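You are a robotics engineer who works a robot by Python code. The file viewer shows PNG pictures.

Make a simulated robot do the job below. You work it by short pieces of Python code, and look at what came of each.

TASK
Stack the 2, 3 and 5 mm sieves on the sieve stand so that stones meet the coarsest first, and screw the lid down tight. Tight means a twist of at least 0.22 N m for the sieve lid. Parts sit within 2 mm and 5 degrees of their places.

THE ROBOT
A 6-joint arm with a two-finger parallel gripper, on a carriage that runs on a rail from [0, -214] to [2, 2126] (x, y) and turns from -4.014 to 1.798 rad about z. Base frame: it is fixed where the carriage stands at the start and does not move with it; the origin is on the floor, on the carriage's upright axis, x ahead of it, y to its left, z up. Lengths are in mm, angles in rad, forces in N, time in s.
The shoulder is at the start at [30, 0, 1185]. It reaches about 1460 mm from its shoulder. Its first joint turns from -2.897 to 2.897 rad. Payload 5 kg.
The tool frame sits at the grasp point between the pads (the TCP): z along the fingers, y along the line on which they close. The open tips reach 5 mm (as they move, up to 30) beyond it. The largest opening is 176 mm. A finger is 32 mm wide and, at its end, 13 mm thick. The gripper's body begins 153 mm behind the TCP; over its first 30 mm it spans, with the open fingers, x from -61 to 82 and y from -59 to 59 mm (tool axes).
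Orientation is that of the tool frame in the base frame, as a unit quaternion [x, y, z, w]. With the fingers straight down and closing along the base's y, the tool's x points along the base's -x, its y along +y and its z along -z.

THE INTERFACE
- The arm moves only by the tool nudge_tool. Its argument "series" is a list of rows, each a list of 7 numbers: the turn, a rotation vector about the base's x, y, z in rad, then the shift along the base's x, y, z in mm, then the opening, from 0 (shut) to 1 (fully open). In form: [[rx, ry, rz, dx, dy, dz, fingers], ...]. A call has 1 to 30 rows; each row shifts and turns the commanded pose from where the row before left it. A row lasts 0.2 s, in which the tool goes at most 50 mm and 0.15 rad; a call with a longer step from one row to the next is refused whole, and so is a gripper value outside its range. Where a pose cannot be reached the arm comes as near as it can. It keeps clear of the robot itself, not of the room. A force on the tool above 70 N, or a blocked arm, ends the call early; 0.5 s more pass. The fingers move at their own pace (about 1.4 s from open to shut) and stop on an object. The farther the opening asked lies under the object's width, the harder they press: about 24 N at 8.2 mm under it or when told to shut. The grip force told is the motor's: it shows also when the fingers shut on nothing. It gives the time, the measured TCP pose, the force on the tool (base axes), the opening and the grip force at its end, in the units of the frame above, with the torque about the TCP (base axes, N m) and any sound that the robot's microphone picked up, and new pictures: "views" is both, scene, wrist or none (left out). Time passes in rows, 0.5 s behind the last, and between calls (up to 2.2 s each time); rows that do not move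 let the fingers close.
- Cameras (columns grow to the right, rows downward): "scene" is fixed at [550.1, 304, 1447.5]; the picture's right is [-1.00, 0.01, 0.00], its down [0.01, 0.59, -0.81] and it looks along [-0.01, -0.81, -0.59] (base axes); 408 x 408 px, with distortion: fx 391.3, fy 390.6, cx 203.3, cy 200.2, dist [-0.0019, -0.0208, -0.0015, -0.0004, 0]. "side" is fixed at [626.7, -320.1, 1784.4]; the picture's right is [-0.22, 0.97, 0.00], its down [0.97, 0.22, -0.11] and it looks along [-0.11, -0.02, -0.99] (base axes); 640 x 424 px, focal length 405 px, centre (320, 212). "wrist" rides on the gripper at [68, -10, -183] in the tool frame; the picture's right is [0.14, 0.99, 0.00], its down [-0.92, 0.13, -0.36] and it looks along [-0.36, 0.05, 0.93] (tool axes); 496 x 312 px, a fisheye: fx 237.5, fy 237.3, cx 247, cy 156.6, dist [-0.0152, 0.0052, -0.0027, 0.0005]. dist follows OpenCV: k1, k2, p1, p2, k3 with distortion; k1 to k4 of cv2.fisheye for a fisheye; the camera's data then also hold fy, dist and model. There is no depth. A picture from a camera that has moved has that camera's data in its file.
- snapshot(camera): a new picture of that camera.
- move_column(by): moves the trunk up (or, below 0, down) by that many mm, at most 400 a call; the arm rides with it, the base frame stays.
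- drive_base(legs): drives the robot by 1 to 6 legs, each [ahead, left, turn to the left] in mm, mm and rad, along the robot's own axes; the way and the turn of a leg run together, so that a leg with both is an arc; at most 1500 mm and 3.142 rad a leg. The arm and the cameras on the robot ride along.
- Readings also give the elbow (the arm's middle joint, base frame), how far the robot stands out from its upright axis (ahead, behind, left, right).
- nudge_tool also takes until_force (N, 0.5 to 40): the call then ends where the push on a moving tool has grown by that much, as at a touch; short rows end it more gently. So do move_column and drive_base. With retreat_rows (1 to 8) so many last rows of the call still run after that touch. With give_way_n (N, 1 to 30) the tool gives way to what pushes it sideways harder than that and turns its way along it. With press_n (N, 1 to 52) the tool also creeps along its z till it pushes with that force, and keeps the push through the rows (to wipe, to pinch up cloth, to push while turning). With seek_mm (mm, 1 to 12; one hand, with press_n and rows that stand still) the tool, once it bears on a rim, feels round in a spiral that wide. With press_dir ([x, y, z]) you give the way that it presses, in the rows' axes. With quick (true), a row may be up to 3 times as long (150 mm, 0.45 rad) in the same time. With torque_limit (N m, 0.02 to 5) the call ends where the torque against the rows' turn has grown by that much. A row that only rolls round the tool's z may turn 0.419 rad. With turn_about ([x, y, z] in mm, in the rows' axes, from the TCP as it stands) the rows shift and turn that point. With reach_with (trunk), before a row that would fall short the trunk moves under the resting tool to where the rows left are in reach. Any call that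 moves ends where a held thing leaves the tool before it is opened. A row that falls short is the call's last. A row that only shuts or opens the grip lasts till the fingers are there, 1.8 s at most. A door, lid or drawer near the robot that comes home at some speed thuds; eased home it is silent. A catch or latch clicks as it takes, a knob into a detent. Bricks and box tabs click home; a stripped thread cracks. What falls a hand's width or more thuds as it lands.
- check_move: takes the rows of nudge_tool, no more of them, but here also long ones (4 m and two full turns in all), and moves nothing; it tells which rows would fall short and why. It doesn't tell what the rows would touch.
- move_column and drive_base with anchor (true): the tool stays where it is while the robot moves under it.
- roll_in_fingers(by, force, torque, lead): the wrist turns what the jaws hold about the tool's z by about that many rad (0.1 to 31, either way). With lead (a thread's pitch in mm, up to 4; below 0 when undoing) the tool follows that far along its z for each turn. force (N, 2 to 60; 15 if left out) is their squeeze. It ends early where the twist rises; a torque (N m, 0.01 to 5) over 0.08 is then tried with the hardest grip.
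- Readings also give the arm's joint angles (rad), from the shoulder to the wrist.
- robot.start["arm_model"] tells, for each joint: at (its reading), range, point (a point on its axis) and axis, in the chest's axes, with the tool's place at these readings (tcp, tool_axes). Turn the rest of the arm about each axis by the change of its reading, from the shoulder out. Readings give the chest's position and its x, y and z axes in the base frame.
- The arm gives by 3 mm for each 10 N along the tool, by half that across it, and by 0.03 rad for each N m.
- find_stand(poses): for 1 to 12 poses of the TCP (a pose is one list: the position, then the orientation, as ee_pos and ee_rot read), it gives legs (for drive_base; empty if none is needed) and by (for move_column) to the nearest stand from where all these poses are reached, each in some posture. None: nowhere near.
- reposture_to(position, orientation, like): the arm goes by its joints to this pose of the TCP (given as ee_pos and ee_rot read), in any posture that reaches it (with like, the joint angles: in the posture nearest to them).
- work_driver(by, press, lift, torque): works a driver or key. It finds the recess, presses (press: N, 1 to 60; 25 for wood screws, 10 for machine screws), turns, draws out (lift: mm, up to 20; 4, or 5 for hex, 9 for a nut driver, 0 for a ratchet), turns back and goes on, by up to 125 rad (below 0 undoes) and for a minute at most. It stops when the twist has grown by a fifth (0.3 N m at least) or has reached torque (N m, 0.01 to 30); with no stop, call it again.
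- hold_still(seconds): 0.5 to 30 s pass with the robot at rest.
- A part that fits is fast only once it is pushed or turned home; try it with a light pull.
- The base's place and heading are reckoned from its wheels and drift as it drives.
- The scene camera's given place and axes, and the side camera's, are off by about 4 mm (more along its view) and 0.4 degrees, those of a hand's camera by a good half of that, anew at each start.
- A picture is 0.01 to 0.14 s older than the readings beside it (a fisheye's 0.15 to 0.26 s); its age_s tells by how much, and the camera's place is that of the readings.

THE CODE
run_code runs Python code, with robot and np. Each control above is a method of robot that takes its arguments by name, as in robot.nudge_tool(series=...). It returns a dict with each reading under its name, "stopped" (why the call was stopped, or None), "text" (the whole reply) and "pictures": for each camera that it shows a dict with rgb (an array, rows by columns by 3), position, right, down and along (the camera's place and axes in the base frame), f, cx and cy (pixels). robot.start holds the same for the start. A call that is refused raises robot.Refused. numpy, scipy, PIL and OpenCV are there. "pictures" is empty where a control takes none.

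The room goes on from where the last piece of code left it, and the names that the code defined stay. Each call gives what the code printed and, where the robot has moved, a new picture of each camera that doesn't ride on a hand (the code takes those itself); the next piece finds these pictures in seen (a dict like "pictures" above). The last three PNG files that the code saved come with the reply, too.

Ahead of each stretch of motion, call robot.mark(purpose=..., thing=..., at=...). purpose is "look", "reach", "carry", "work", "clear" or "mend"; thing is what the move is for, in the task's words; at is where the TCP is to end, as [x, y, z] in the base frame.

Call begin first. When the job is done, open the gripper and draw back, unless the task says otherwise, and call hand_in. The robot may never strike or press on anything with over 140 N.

Request:
begin()

```text
The code runs in /workdir/runs/start0.
clock: 0.0
ee_pos: [268.8, -449.7, 1096.5]
ee_rot: [0.001, 1.0, 0.0, 0.0]
force: [-0.1, 0.0, -0.8]
moment: [0.03, -0.01, -0.01]
opening: 176.2
grasp_force: 0.2
joint angles: [1.084, 0.267, 0.0, 2.297, 0.0, 0.578, -1.084]
elbow: [129.1, -189.2, 1798.3]
trunk travel left (down, up): [-152.0, 198.0]
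robot x, y, heading: [-0.4, -1.0, 0.0]
stands out: [334.0, 247.0, 2356.0, 570.0]
chest position: [0.5, 0.8, 1184.3]
chest axes: [[1.0, 0.0, 0.0], [0.0, 1.0, 0.0], [0.0, 0.0, 1.0]]
at 0 s; pictures: scene, side
```

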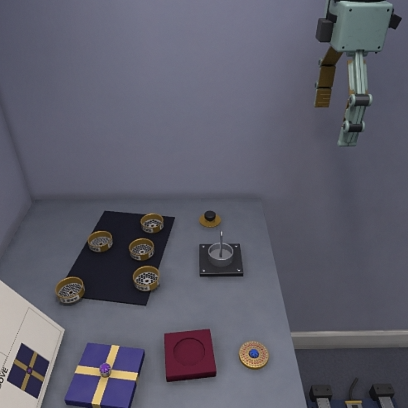

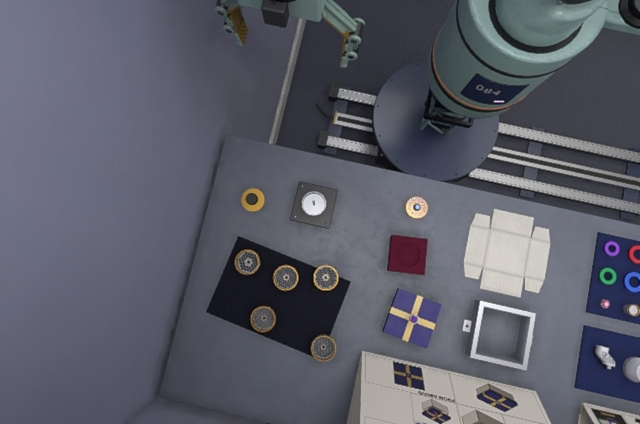

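```python
from PIL import Image
import cv2
print(robot.start.keys())
print(robot.start['arm_model'])
P=robot.start['pictures']
for k,v in P.items():
    print(k,{a:b for a,b in v.items() if a!='rgb'})
def crop(p,box,s,name):
    im=Image.fromarray(p['rgb'] if isinstance(p,dict) else p).crop(box)
    im=im.resize((im.width*s,im.height*s),Image.BICUBIC); im.save(name)
crop(P['scene'],(40,190,270,320),5,'a.png')
crop(P['side'],(190,165,370,375),5,'b.png')
```

```text
dict_keys(['stopped', 'text', 'clock', 'ee_pos', 'ee_rot', 'force', 'moment', 'opening', 'grasp_force', 'joint angles', 'elbow', 'trunk travel left (down, up)', 'robot x, y, heading', 'stands out', 'chest position', 'chest axes', 'pictures', 'arm_model'])
{'at': [1.0842, 0.26669, 0.0, 2.29738, -0.00017, 0.57735, -1.08437], 'range': [[-2.86234, 2.86234], [-1.46608, 2.05949], [0.0, 0.0], [0.03491, 2.56563], [-2.86234, 2.86234], [-2.00713, 2.00713], [-3.00197, 3.00197]], 'point': [[30.0, 0.0, -178.0], [30.0, 0.0, 0.0], [54.0, -45.4, 188.0], [130.4, -189.7, 614.8], [186.4, -295.7, 513.2], [268.0, -450.0, 245.2], [268.0, -450.0, 175.2]], 'axis': [[0.0, 0.0, -1.0], [0.884, 0.4675, 0.0], [0.0, 0.0, 0.0], [0.884, 0.4675, 0.0], [0.2552, -0.4825, -0.8379], [0.8839, 0.4676, 0.0], [0.0, 0.0, -1.0]], 'slides': [False, False, False, False, False, False, False], 'tcp': [268.0, -450.1, -87.8], 'tool_axes': [[-1.0, -0.0001, 0.0], [-0.0001, 1.0, 0.0], [0.0, 0.0, -1.0]]}
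scene {'position': array([ 550.1,  304. , 1447.5]), 'right': array([-1.    ,  0.0087,  0.    ]), 'down': array([ 0.0051,  0.5904, -0.8071]), 'along': array([-0.007 , -0.807 , -0.5905]), 'f': 391.3, 'cx': 203.3, 'cy': 200.2, 'fy': 390.6, 'dist': array([-0.0019, -0.0208, -0.0015, -0.0004,  0.    ]), 'model': 'radial', 'age_s': 0.023}
wrist {'position': array([ 199.7, -460.5, 1279.9]), 'right': array([-0.1389,  0.9903, -0.0012]), 'down': array([0.9234, 0.1299, 0.3614]), 'along': array([ 0.358 ,  0.0491, -0.9324]), 'f': 237.5, 'cx': 247.0, 'cy': 156.6, 'fy': 237.3, 'dist': array([-0.0152,  0.0052, -0.0027,  0.0005]), 'model': 'fisheye', 'age_s': 0.173}
side {'position': array([ 626.7, -320.1, 1784.4]), 'right': array([-0.2232,  0.9748,  0.    ]), 'down': array([ 0.9689,  0.2219, -0.1095]), 'along': array([-0.1067, -0.0244, -0.994 ]), 'f': 405.2, 'cx': 320.0, 'cy': 212.0, 'age_s': 0.027}
at 0 s; pictures: a.png, b.png
```

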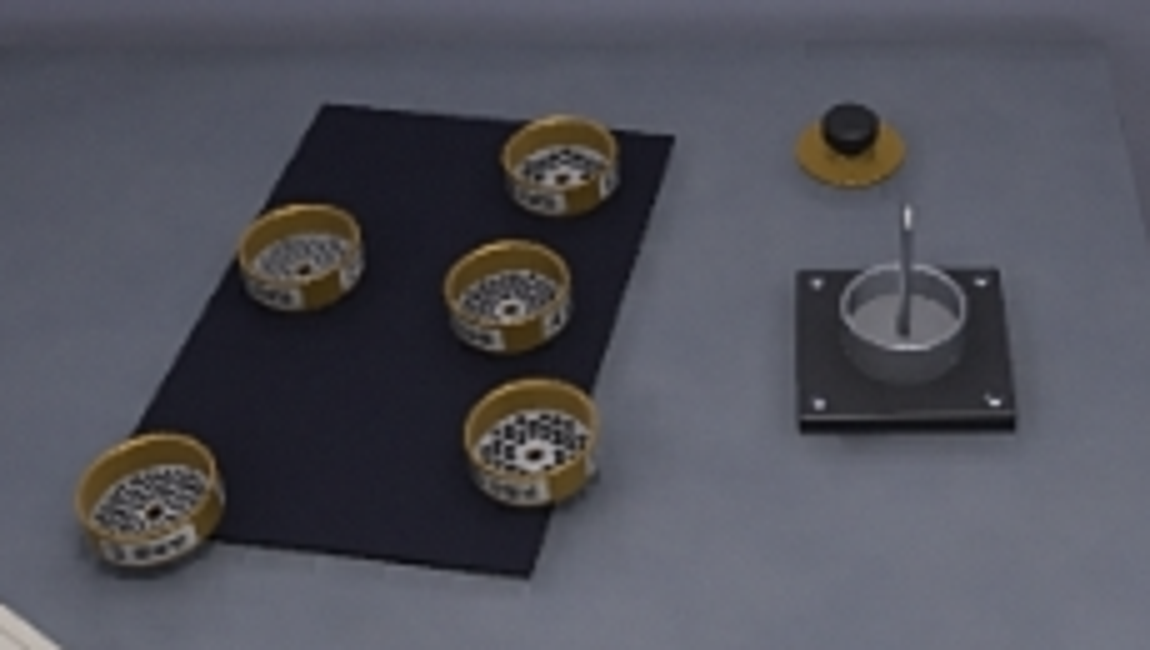

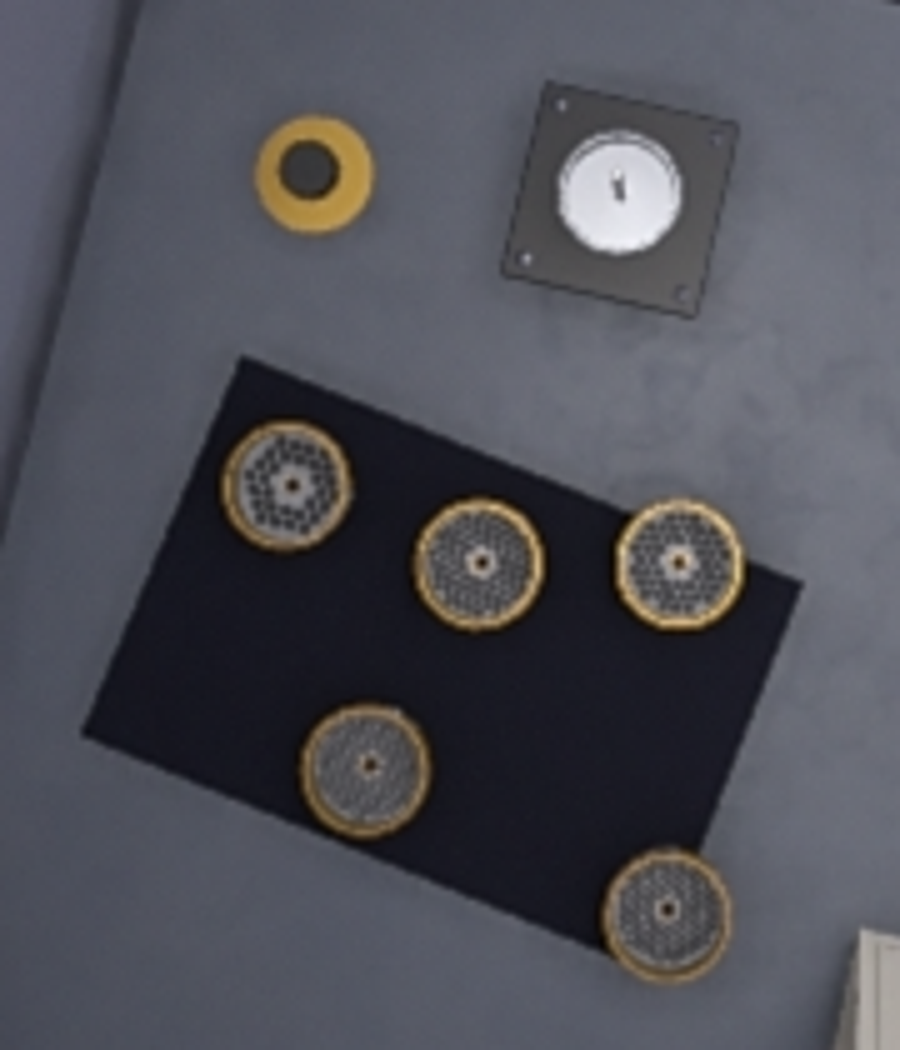

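```python
def ray(p,u,v):
    K=np.array([[p['f'],0,p['cx']],[0,p.get('fy',p['f']),p['cy']],[0,0,1.]])
    pt=np.array([[[u,v]]],float)
    if p.get('model')=='fisheye': x=cv2.fisheye.undistortPoints(pt,K,np.array(p['dist'],float))[0,0]
    elif 'dist' in p: x=cv2.undistortPoints(pt,K,np.array(p['dist'],float))[0,0]
    else: x=np.array([(u-p['cx'])/p['f'],(v-p['cy'])/p['f']])
    d=p['along']+x[0]*p['right']+x[1]*p['down']
    return np.array(p['position'],float),d/np.linalg.norm(d)
def proj(p,X):
    X=np.atleast_2d(X).astype(float)-p['position']
    C=np.stack([X@p['right'],X@p['down'],X@p['along']],1)
    K=np.array([[p['f'],0,p['cx']],[0,p.get('fy',p['f']),p['cy']],[0,0,1.]])
    if p.get('model')=='fisheye': return cv2.fisheye.projectPoints(C[:,None,:],np.zeros(3),np.zeros(3),K,np.array(p['dist'],float))[0][:,0]
    return cv2.projectPoints(C,np.zeros(3),np.zeros(3),K,np.array(p.get('dist',np.zeros(5)),float))[0][:,0]
def tri(rs):
    A=sum(np.eye(3)-np.outer(d,d) for o,d in rs); b=sum((np.eye(3)-np.outer(d,d))@o for o,d in rs)
    X=np.linalg.solve(A,b); return X,[np.linalg.norm(np.cross(X-o,d)) for o,d in rs]
def onz(p,u,v,z):
    o,d=ray(p,u,v); return o+d*(z-o[2])/d[2]
sc=lambda x,y:(40+(x+.5)/5-.5,190+(y+.5)/5-.5)
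sd=lambda x,y:(190+(x+.5)/5-.5,165+(y+.5)/5-.5)
pts={'A':((562,179),(292,485)),'B':((511,309),(481,562)),'C':((535,454),(679,562)),'D':((304,269),(370,764)),'E':((155,511),(668,909)),
'rodtop':((908,206),(616,174)),'rodbot':((903,333),(621,198)),'knob':((851,122),(309,167)),
's1':((817,283),(526,259)),'s2':((980,283),(561,104)),'s3':((994,401),(717,139)),'s4':((819,403),(682,294)),
'm1':((324,103),(82,735)),'m2':((676,136),(243,355)),'m3':((531,578),(804,583))}
for k,(a,b) in pts.items():
    X,e=tri([ray(P['scene'],*sc(*a)),ray(P['side'],*sd(*b))]); print(k,X.round(1),np.round(e,1))
crop(P['wrist'],(0,0,496,312),3,'a.png')
```

```text
A [ 678.  -489.   785.7] [0.2 0.2]
B [ 693.4 -390.2  786. ] [0. 0.]
C [ 671.7 -296.3  786.5] [0.1 0.1]
D [ 799.4 -420.   785.8] [0.4 0.4]
E [ 833.  -265.   786.1] [0. 0.]
rodtop [ 504.2 -364.9  872.3] [0.2 0.2]
rodbot [ 504.7 -363.6  794.3] [0.3 0.3]
knob [ 525.4 -515.6  802. ] [0.3 0.3]
s1 [ 544.6 -402.6  790.6] [0.1 0.1]
s2 [ 464.8 -403.6  788.9] [0.2 0.2]
s3 [ 464.6 -324.   789.4] [0.4 0.4]
s4 [ 544.3 -323.8  789.1] [0.2 0.2]
m1 [ 817.4 -559.6  782.7] [0.1 0.1]
m2 [ 620.9 -528.7  782.5] [0.5 0.5]
m3 [ 667.9 -234.1  778. ] [0.6 0.6]
at 0 s; pictures: a.png
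```

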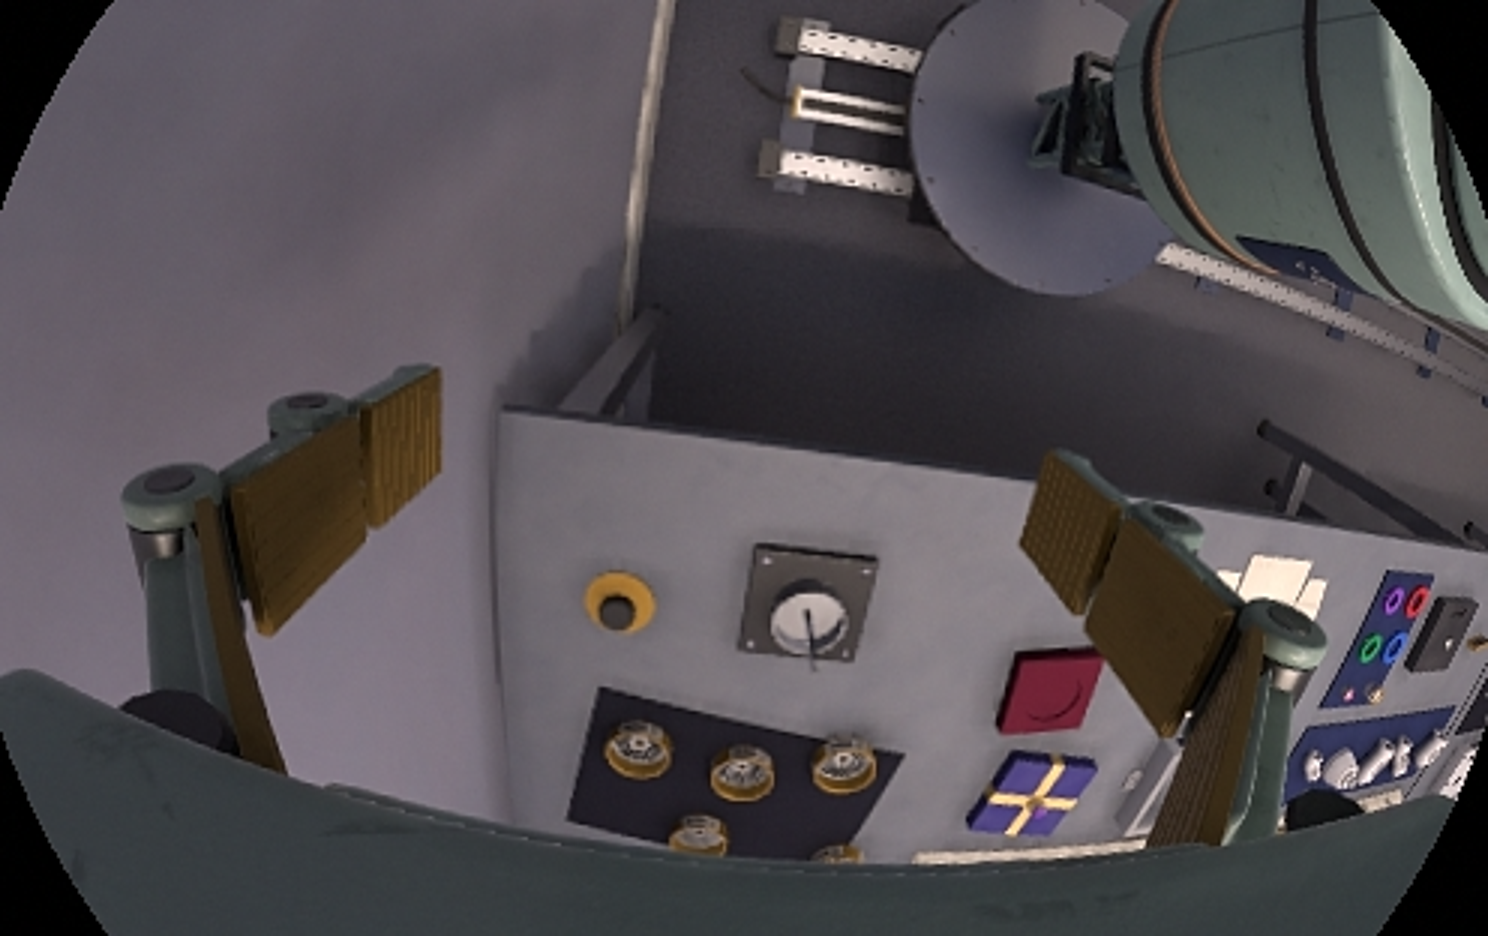

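```python
def snap(cam,n=1):
    ims=[]
    for i in range(n):
        r=robot.snapshot(camera=cam); p=r['pictures'][cam]; ims.append(p['rgb'].astype(float))
    p=dict(p); p['f32']=np.mean(ims,0); p['rgb']=np.clip(p['f32']+.5,0,255).astype(np.uint8)
    if n>1: print(cam,'noise',np.std(ims[0]-ims[1]))
    return p
S=snap('scene',6); D=snap('side',6)
print(robot.snapshot(camera='scene')['text'])
def tiles(p,cs,h,s,name,cols=3,gain=1):
    ims=[]
    for c in cs:
        u,v=np.round(c).astype(int)
        im=Image.fromarray(np.clip(p['rgb']*float(gain),0,255).astype(np.uint8)).crop((u-h,v-h,u+h,v+h)).resize((2*h*s,2*h*s),Image.LANCZOS); ims.append(im)
    rows=(len(ims)+cols-1)//cols
    W=Image.new('RGB',(2*h*s*cols,2*h*s*rows))
    for i,im in enumerate(ims): W.paste(im,((i%cols)*2*h*s,(i//cols)*2*h*s))
    W.save(name)
C0={'A':[678,-489,792],'B':[693.4,-390.2,792],'C':[671.7,-296.3,792],'D':[799.4,-420,792],'E':[833,-265,792],'L':[525.4,-515.6,792]}
tiles(S,proj(S,list(C0.values())),20,11,'a.png',gain=1.4)
tiles(D,proj(D,list(C0.values())),18,12,'b.png',gain=1.2)
```

```text
scene noise 1.1596767591310737
side noise 1.085815046830548
taken
at 0 s; pictures: a.png, b.png
```

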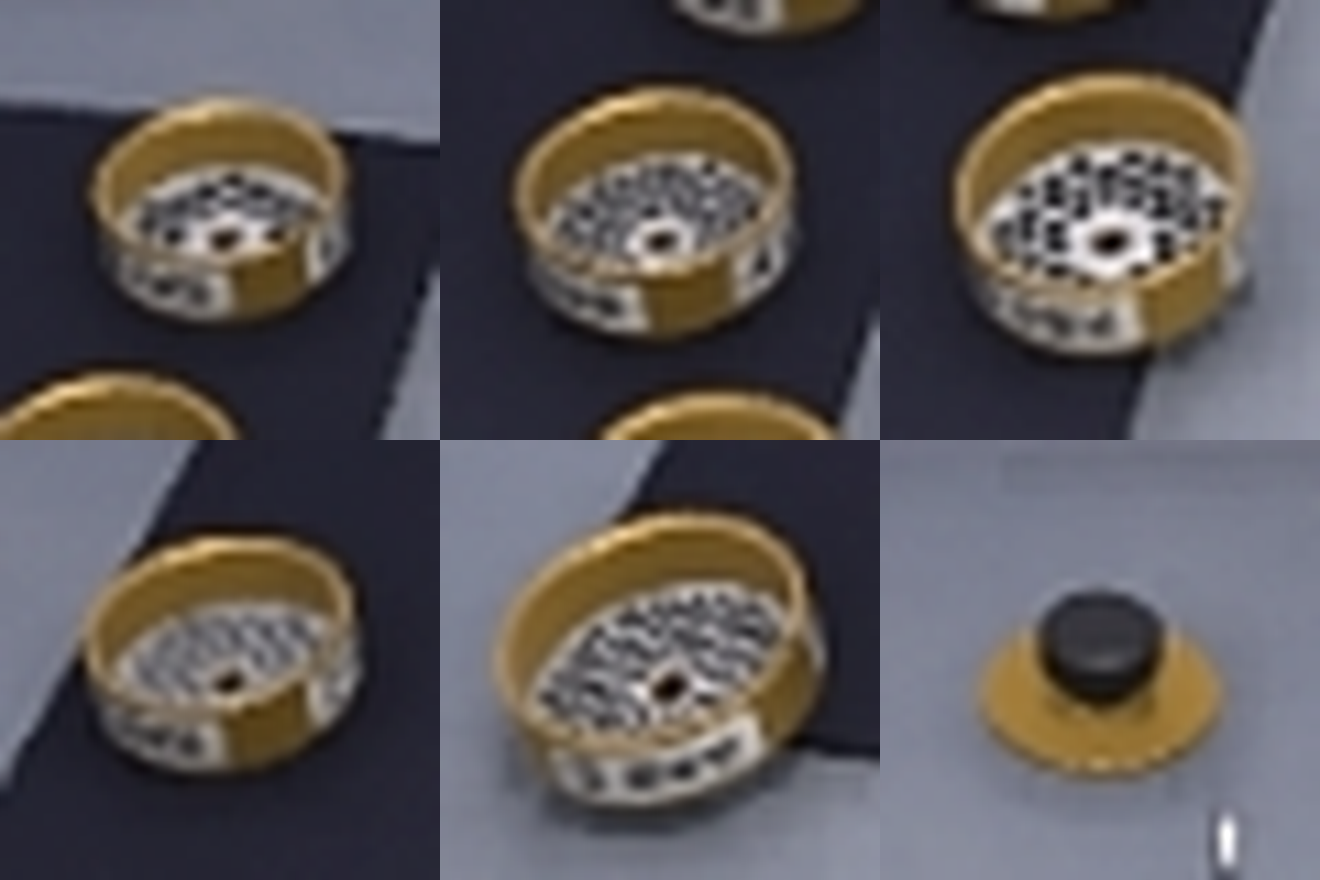

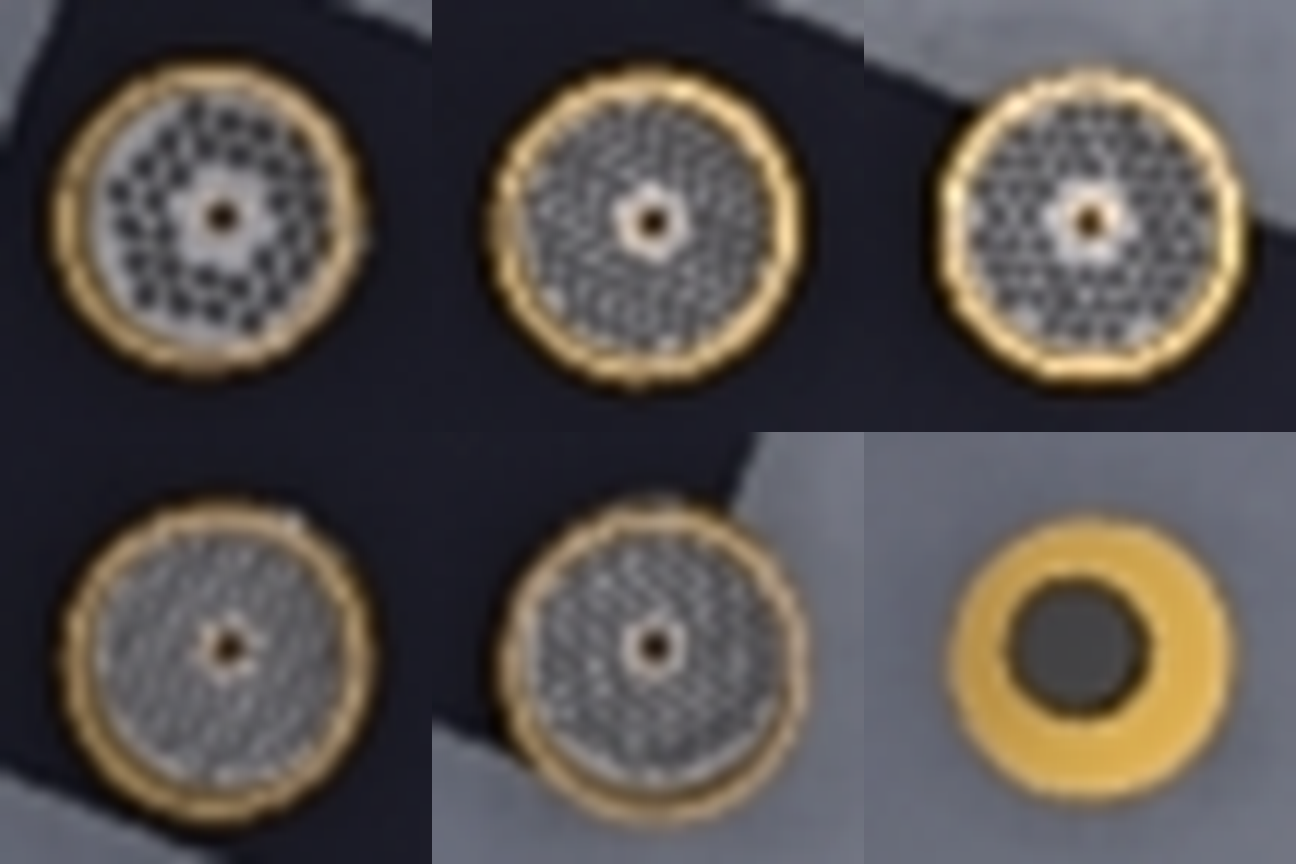

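```python
from scipy.optimize import least_squares
from scipy.spatial.transform import Rotation as R
from scipy.ndimage import map_coordinates
print('table corner',tri([ray(S,261,201),ray(D,226,137)]))
print('table corner2',tri([ray(S,33,201),ray(D,160,397)]))
print('board corner',tri([ray(S,65,330),ray(D,362,352)]))
o,d=ray(S,0,280)
for y in(-160,-170,-180): print(o+d*(y-o[1])/d[1], proj(D,o+d*(y-o[1])/d[1]))
print('wall base',onz(S,350,349,0),onz(D,290,80,0))
def circ(c,r,n=90):
    t=np.linspace(0,2*np.pi,n,endpoint=False); return np.array(c)+np.stack([r*np.cos(t),r*np.sin(t),0*t],1)
def overlay(p,center,h,s,curves,name=None,gain=1):
    u,v=np.round(center).astype(int)
    im=np.array(Image.fromarray(np.clip(p['rgb']*float(gain),0,255).astype(np.uint8)).crop((u-h,v-h,u+h,v+h)).resize((2*h*s,2*h*s),Image.BICUBIC))
    cols=[(255,0,0),(0,255,0),(0,255,255),(255,0,255),(255,255,0)]
    for i,c in enumerate(curves):
        q=(proj(p,c)-[u-h,v-h]+.5)*s-.5
        for a in q: cv2.circle(im,(int(round(a[0])),int(round(a[1]))),1,cols[i%5],-1)
    if name: Image.fromarray(im).save(name)
    return im
ims=[]
for p in(S,D):
    row=[]
    for c in ([799.4,-420],[833,-265]):
        row.append(overlay(p,proj(p,c+[792])[0],22,9,[circ(c+[803],31.5),circ(c+[783],31.5)],gain=1.3))
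    c=[504.4,-363.8]
    row.append(overlay(p,proj(p,c+[820])[0],22,9,[circ(c+[812],30),circ(c+[789],30),circ(c+[872],2.5,12)],gain=1.3))
    c=[525.4,-515.6]
    row.append(overlay(p,proj(p,c+[792])[0],22,9,[circ(c+[782],30),circ(c+[803],15)],gain=1.3))
    ims.append(np.hstack(row))
Image.fromarray(np.vstack(ims)).save('a.png')
crop(S,(290,0,408,160),6,'b.png')
```

```text
table corner (array([ 375.87490045, -626.680906  ,  761.44337652]), [np.float64(4.59411992851743), np.float64(4.594119928517603)])
table corner2 (array([1038.05391909, -618.64021499,  772.20463346]), [np.float64(0.4465770707492446), np.float64(0.446577070749085)])
board corner (array([ 823.49493865, -171.62233067,  780.50941609]), [np.float64(2.6038701084730627), np.float64(2.6038701084728153)])
[ 896.24023395 -160.          939.16904347] [[368.12466757 407.31884257]]
[ 903.70015279 -170.          928.21363493] [[361.86167604 407.92599654]]
[ 911.16007162 -180.          917.25822638] [[355.75504143 408.51799278]]
wall base [ -63.79379194 -625.70706394    0.        ] [-128.91216625 -634.51409339    0.        ]
at 0 s; pictures: a.png, b.png
```

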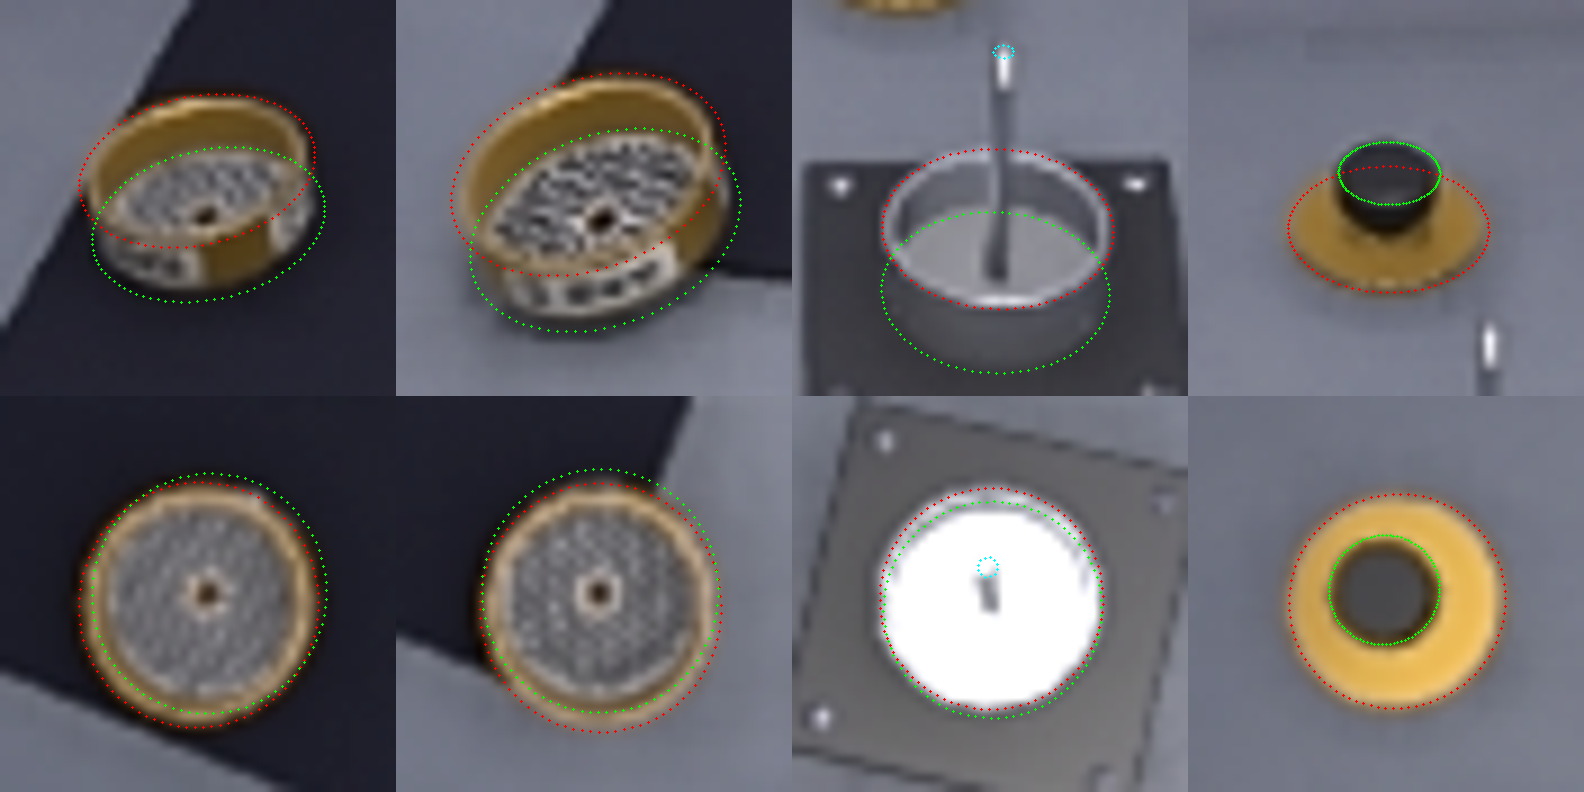

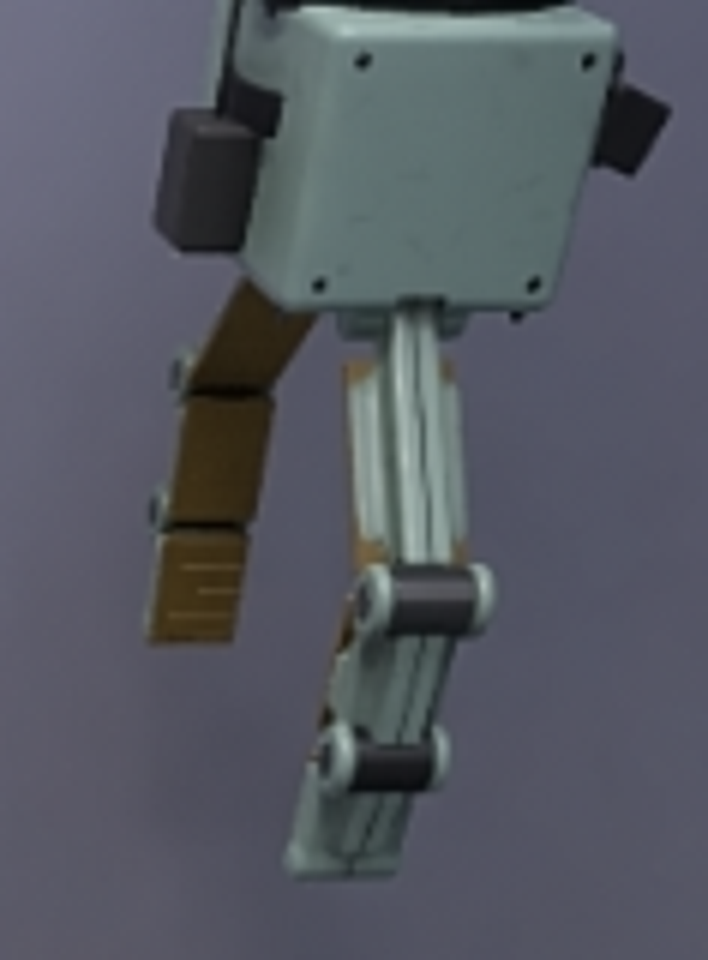

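```python
from scipy.interpolate import BSpline
st={'r':robot.start}
W=[]
def keep(r,tag):
    p=dict(r['pictures']['wrist']); p['ee_pos']=np.array(st['r']['ee_pos']); p['ee_rot']=np.array(st['r']['ee_rot']); p['tag']=tag; p['opening']=st['r']['opening']; W.append(p); return p
keep(robot.start,'start')
def show(r):
    print({k:r[k] for k in('stopped','clock','ee_pos','ee_rot','force','moment','opening','grasp_force')})
    for l in r['text'].split('\n'):
        if not l.startswith(('clock','ee_','force:','moment:','opening','grasp_force','joint','elbow','trunk','robot x','stands','chest')): print('  >',l)
def rows_for(ctrl,op0,op1=None,rot=(0,0,0),vmax=45,nmin=2,opfrac=(0,0.8)):
    # ctrl: Bezier/B-spline control points, first = current; smooth speed profile
    ctrl=np.array(ctrl,float); k=min(2,len(ctrl)-1)
    t=np.r_[[0]*k,np.linspace(0,1,len(ctrl)-k+1),[1]*k]
    pts=BSpline(t,ctrl,k)(np.linspace(0,1,600))
    s=np.r_[0,np.cumsum(np.linalg.norm(np.diff(pts,axis=0),axis=1))]; L=s[-1]
    rot=np.array(rot,float); n=nmin
    while True:
        i=np.arange(n); w=np.minimum(1,np.minimum(i+.7,n-1-i+.5)/3.0); w/=w.sum()
        if w.max()*L<=vmax and w.max()*np.linalg.norm(rot)<=0.14: break
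        n+=1
    f=np.r_[0,np.cumsum(w)]
    Q=np.stack([np.interp(f*L,s,pts[:,j]) for j in range(3)],1)
    op1=op0 if op1 is None else op1
    return [list(rot*w[i])+list(Q[i+1]-Q[i])+[op1/176.] for i in range(n)]
def go(ctrl,op,rot=(0,0,0),vmax=45,tag=None,nmin=2,**kw):
    rows=rows_for([st['r']['ee_pos']]+list(ctrl),op,rot=rot,vmax=vmax,nmin=nmin)
    return run(rows,tag,**kw)
def run(rows,tag=None,**kw):
    rows=[[float(x) for x in r] for r in rows]
    r=robot.nudge_tool(series=rows,**kw); st['r']=r; show(r)
    if tag: keep(robot.snapshot(camera='wrist'),tag)
    return r
print(robot.check_move(series=[[0,0,0,530,30,-210,.5],[0,0,0,0,0,-75,.5],[0,0,0,34,155,0,.5],[0,0,0,-329,-99,100,.5],[0,0,0,21,-151,-100,.5]])['text'])
robot.mark(purpose='reach',thing='2 mm sieve',at=[799,-420,815])
r=go([[500,-437,995]],86,tag='pass')
crop(W[-1],(0,0,496,312),3,'a.png')
print({a:b for a,b in W[-1].items() if a!='rgb'})
```

```text
every row is in reach
{'stopped': None, 'clock': 2.3, 'ee_pos': [497.6, -438.1, 994.9], 'ee_rot': [0.001, 1.0, -0.001, -0.001], 'force': [-0.5, -1.1, 0.3], 'moment': [-0.04, 0.0, 0.03], 'opening': 85.5, 'grasp_force': 0.1}
{'position': array([ 429.3, -445.7, 1177.9]), 'right': array([-0.1351,  0.9908, -0.0015]), 'down': array([0.9248, 0.1267, 0.3587]), 'along': array([ 0.3556,  0.0471, -0.9334]), 'f': 237.5, 'cx': 247.0, 'cy': 156.6, 'fy': 237.3, 'dist': array([-0.0152,  0.0052, -0.0027,  0.0005]), 'model': 'fisheye', 'age_s': 0.184, 'ee_pos': array([ 497.6, -438.1,  994.9]), 'ee_rot': array([ 0.001,  1.   , -0.001, -0.001]), 'tag': 'pass', 'opening': 85.5}
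at 2 s; pictures: scene, side, a.png
```

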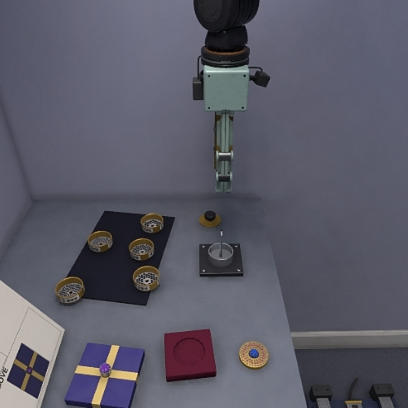

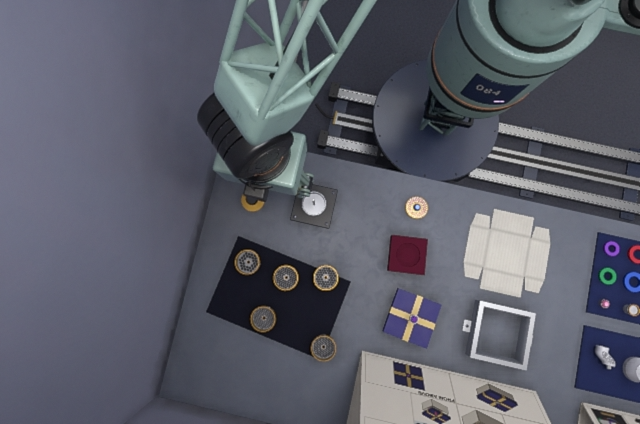

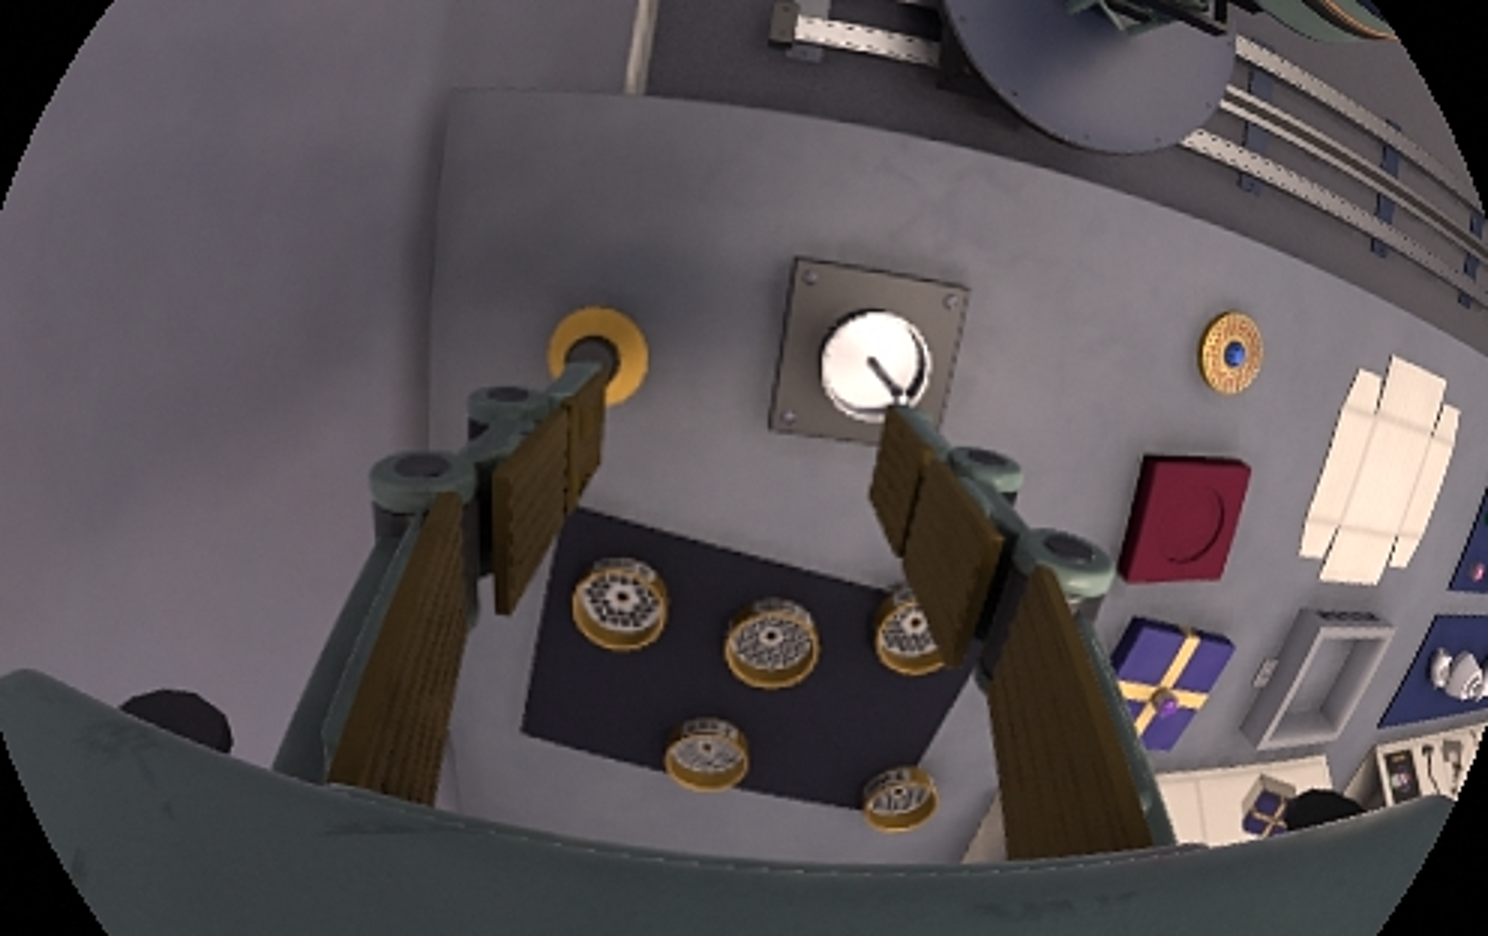

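```python
s=seen['scene']; e=np.array(st['r']['ee_pos'])
def rect(c,hx,y0,y1,z): 
    a=np.array([[c[0]-hx,c[1]+y0,z],[c[0]+hx,c[1]+y0,z],[c[0]+hx,c[1]+y1,z],[c[0]-hx,c[1]+y1,z]])
    return np.vstack([np.linspace(a[i],a[(i+1)%4],12) for i in range(4)])
cur=[rect(e,16,42.7,55.7,e[2]-27),rect(e,16,-42.7,-55.7,e[2]-27)]
a=overlay(s,proj(s,e)[0],35,10,cur,gain=1.4)
b=overlay(W[-1],proj(W[-1],e)[0],70,5,cur,gain=1.4)
Image.fromarray(np.hstack([a,b])).save('a.png')
C0={'A':[678,-489],'B':[693.4,-390.2],'C':[671.7,-296.3],'D':[799.4,-420],'E':[833,-265]}
p=W[-1]
ims=[overlay(p,proj(p,c+[792])[0],22,10,[circ(c+[803],30,40),circ(c+[786],3,8)],gain=1.3) for c in C0.values()]
c=[504.4,-363.8]
ims.append(overlay(p,proj(p,c+[820])[0],22,10,[circ(c+[812],30,40),circ(c+[794],2.5,8),circ(c+[872],2.5,12)],gain=1))
Image.fromarray(np.vstack([np.hstack(ims[:3]),np.hstack(ims[3:])])).save('b.png')
print(st['r']['text'])
```

```text
clock: 2.3
ee_pos: [497.6, -438.1, 994.9]
ee_rot: [0.001, 1.0, -0.001, -0.001]
force: [-0.5, -1.1, 0.3]
moment: [-0.04, 0.0, 0.03]
opening: 85.5
grasp_force: 0.1
joint angles: [0.75, 0.543, 0.0, 2.096, -0.005, 0.504, -0.744]
elbow: [303.2, -255.7, 1717.9]
joints allow a turn about the tool's z of: [3.665, -2.269]
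trunk travel left (down, up): [-152.0, 198.0]
robot x, y, heading: [-0.4, -1.0, 0.0]
stands out: [570.0, 247.0, 2356.0, 510.0]
chest position: [0.6, 0.8, 1184.3]
chest axes: [[1.0, 0.0, -0.0001], [0.0, 1.0, 0.0], [0.0001, 0.0, 1.0]]
at 2 s; pictures: a.png, b.png
```

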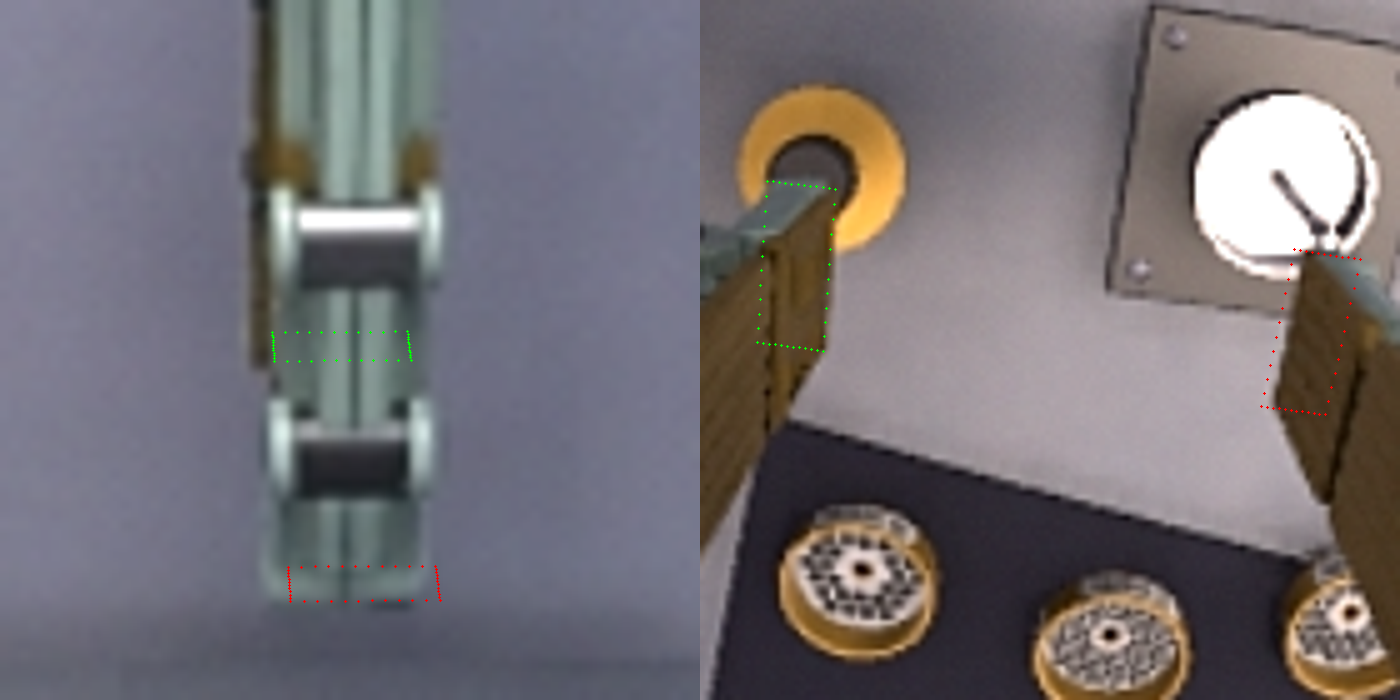

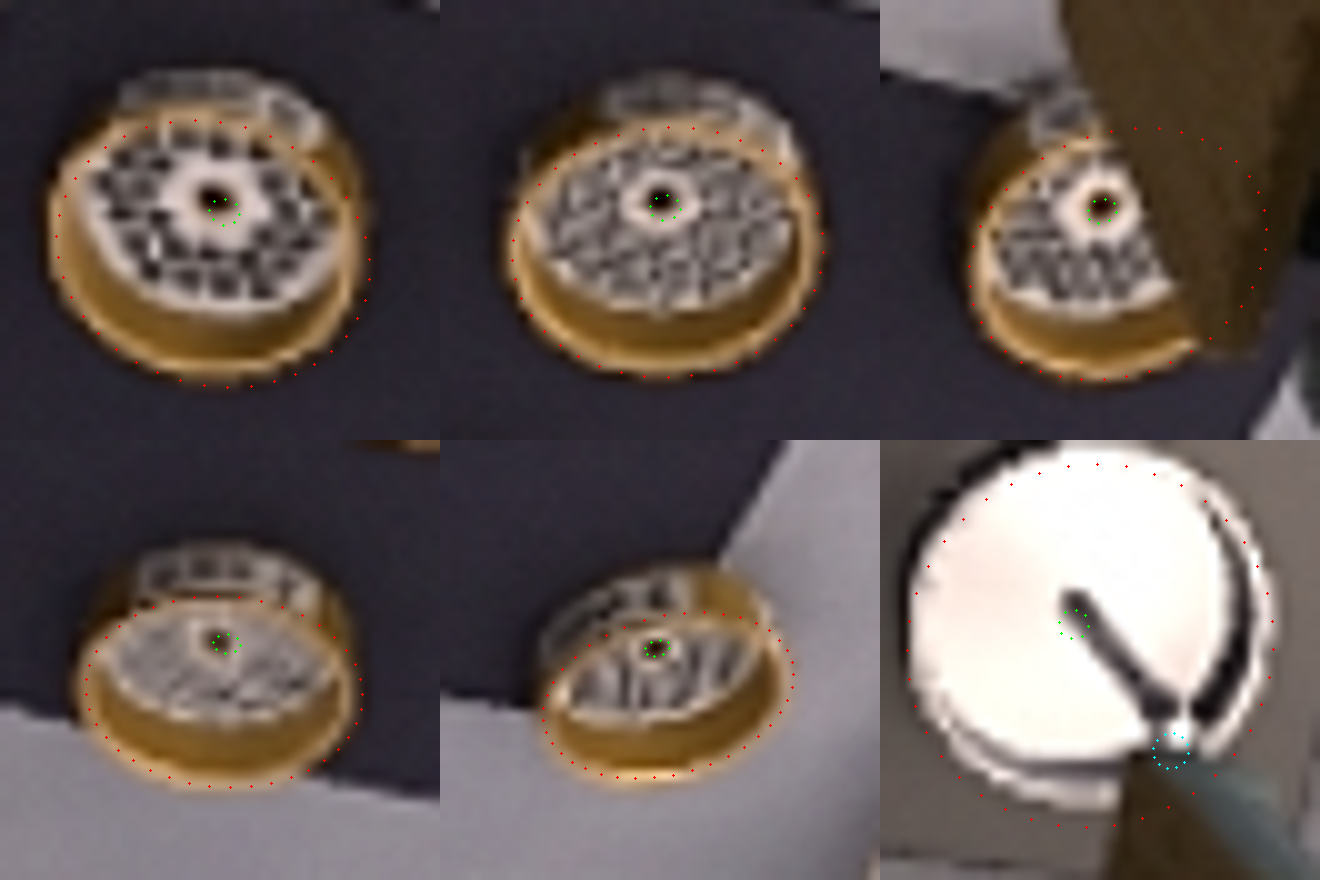

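```python
r=go([[770,-422,925],[797,-421,856]],86,tag='aboveD')
crop(W[-1],(0,0,496,312),3,'a.png')
def ortho(p,c,z,half=40,res=0.1,gain=1.3):
    n=int(2*half/res); g=(np.arange(n)+.5)*res-half
    X=np.stack(np.meshgrid(g,g,indexing='ij'),-1).reshape(-1,2)+c[:2]
    q=proj(p,np.c_[X,np.full(len(X),z)]).reshape(n,n,2).astype(np.float32)
    return np.clip(cv2.remap(p['rgb'],q[...,0],q[...,1],cv2.INTER_CUBIC)*float(gain),0,255).astype(np.uint8)  # rows: +x, cols: +y
p=W[-1]
ims=[ortho(p,np.array(c),786,40,.2) for c in C0.values()]
ims.append(ims[0]*0)
Image.fromarray(np.vstack([np.hstack(ims[:3]),np.hstack(ims[3:])])).save('b.png')
```

```text
{'stopped': None, 'clock': 5.0, 'ee_pos': [798.6, -421.7, 853.3], 'ee_rot': [0.001, 1.0, 0.0, -0.001], 'force': [0.4, 0.1, 0.5], 'moment': [0.02, -0.04, -0.01], 'opening': 85.5, 'grasp_force': 0.0}
at 5 s; pictures: scene, side, a.png, b.png
```

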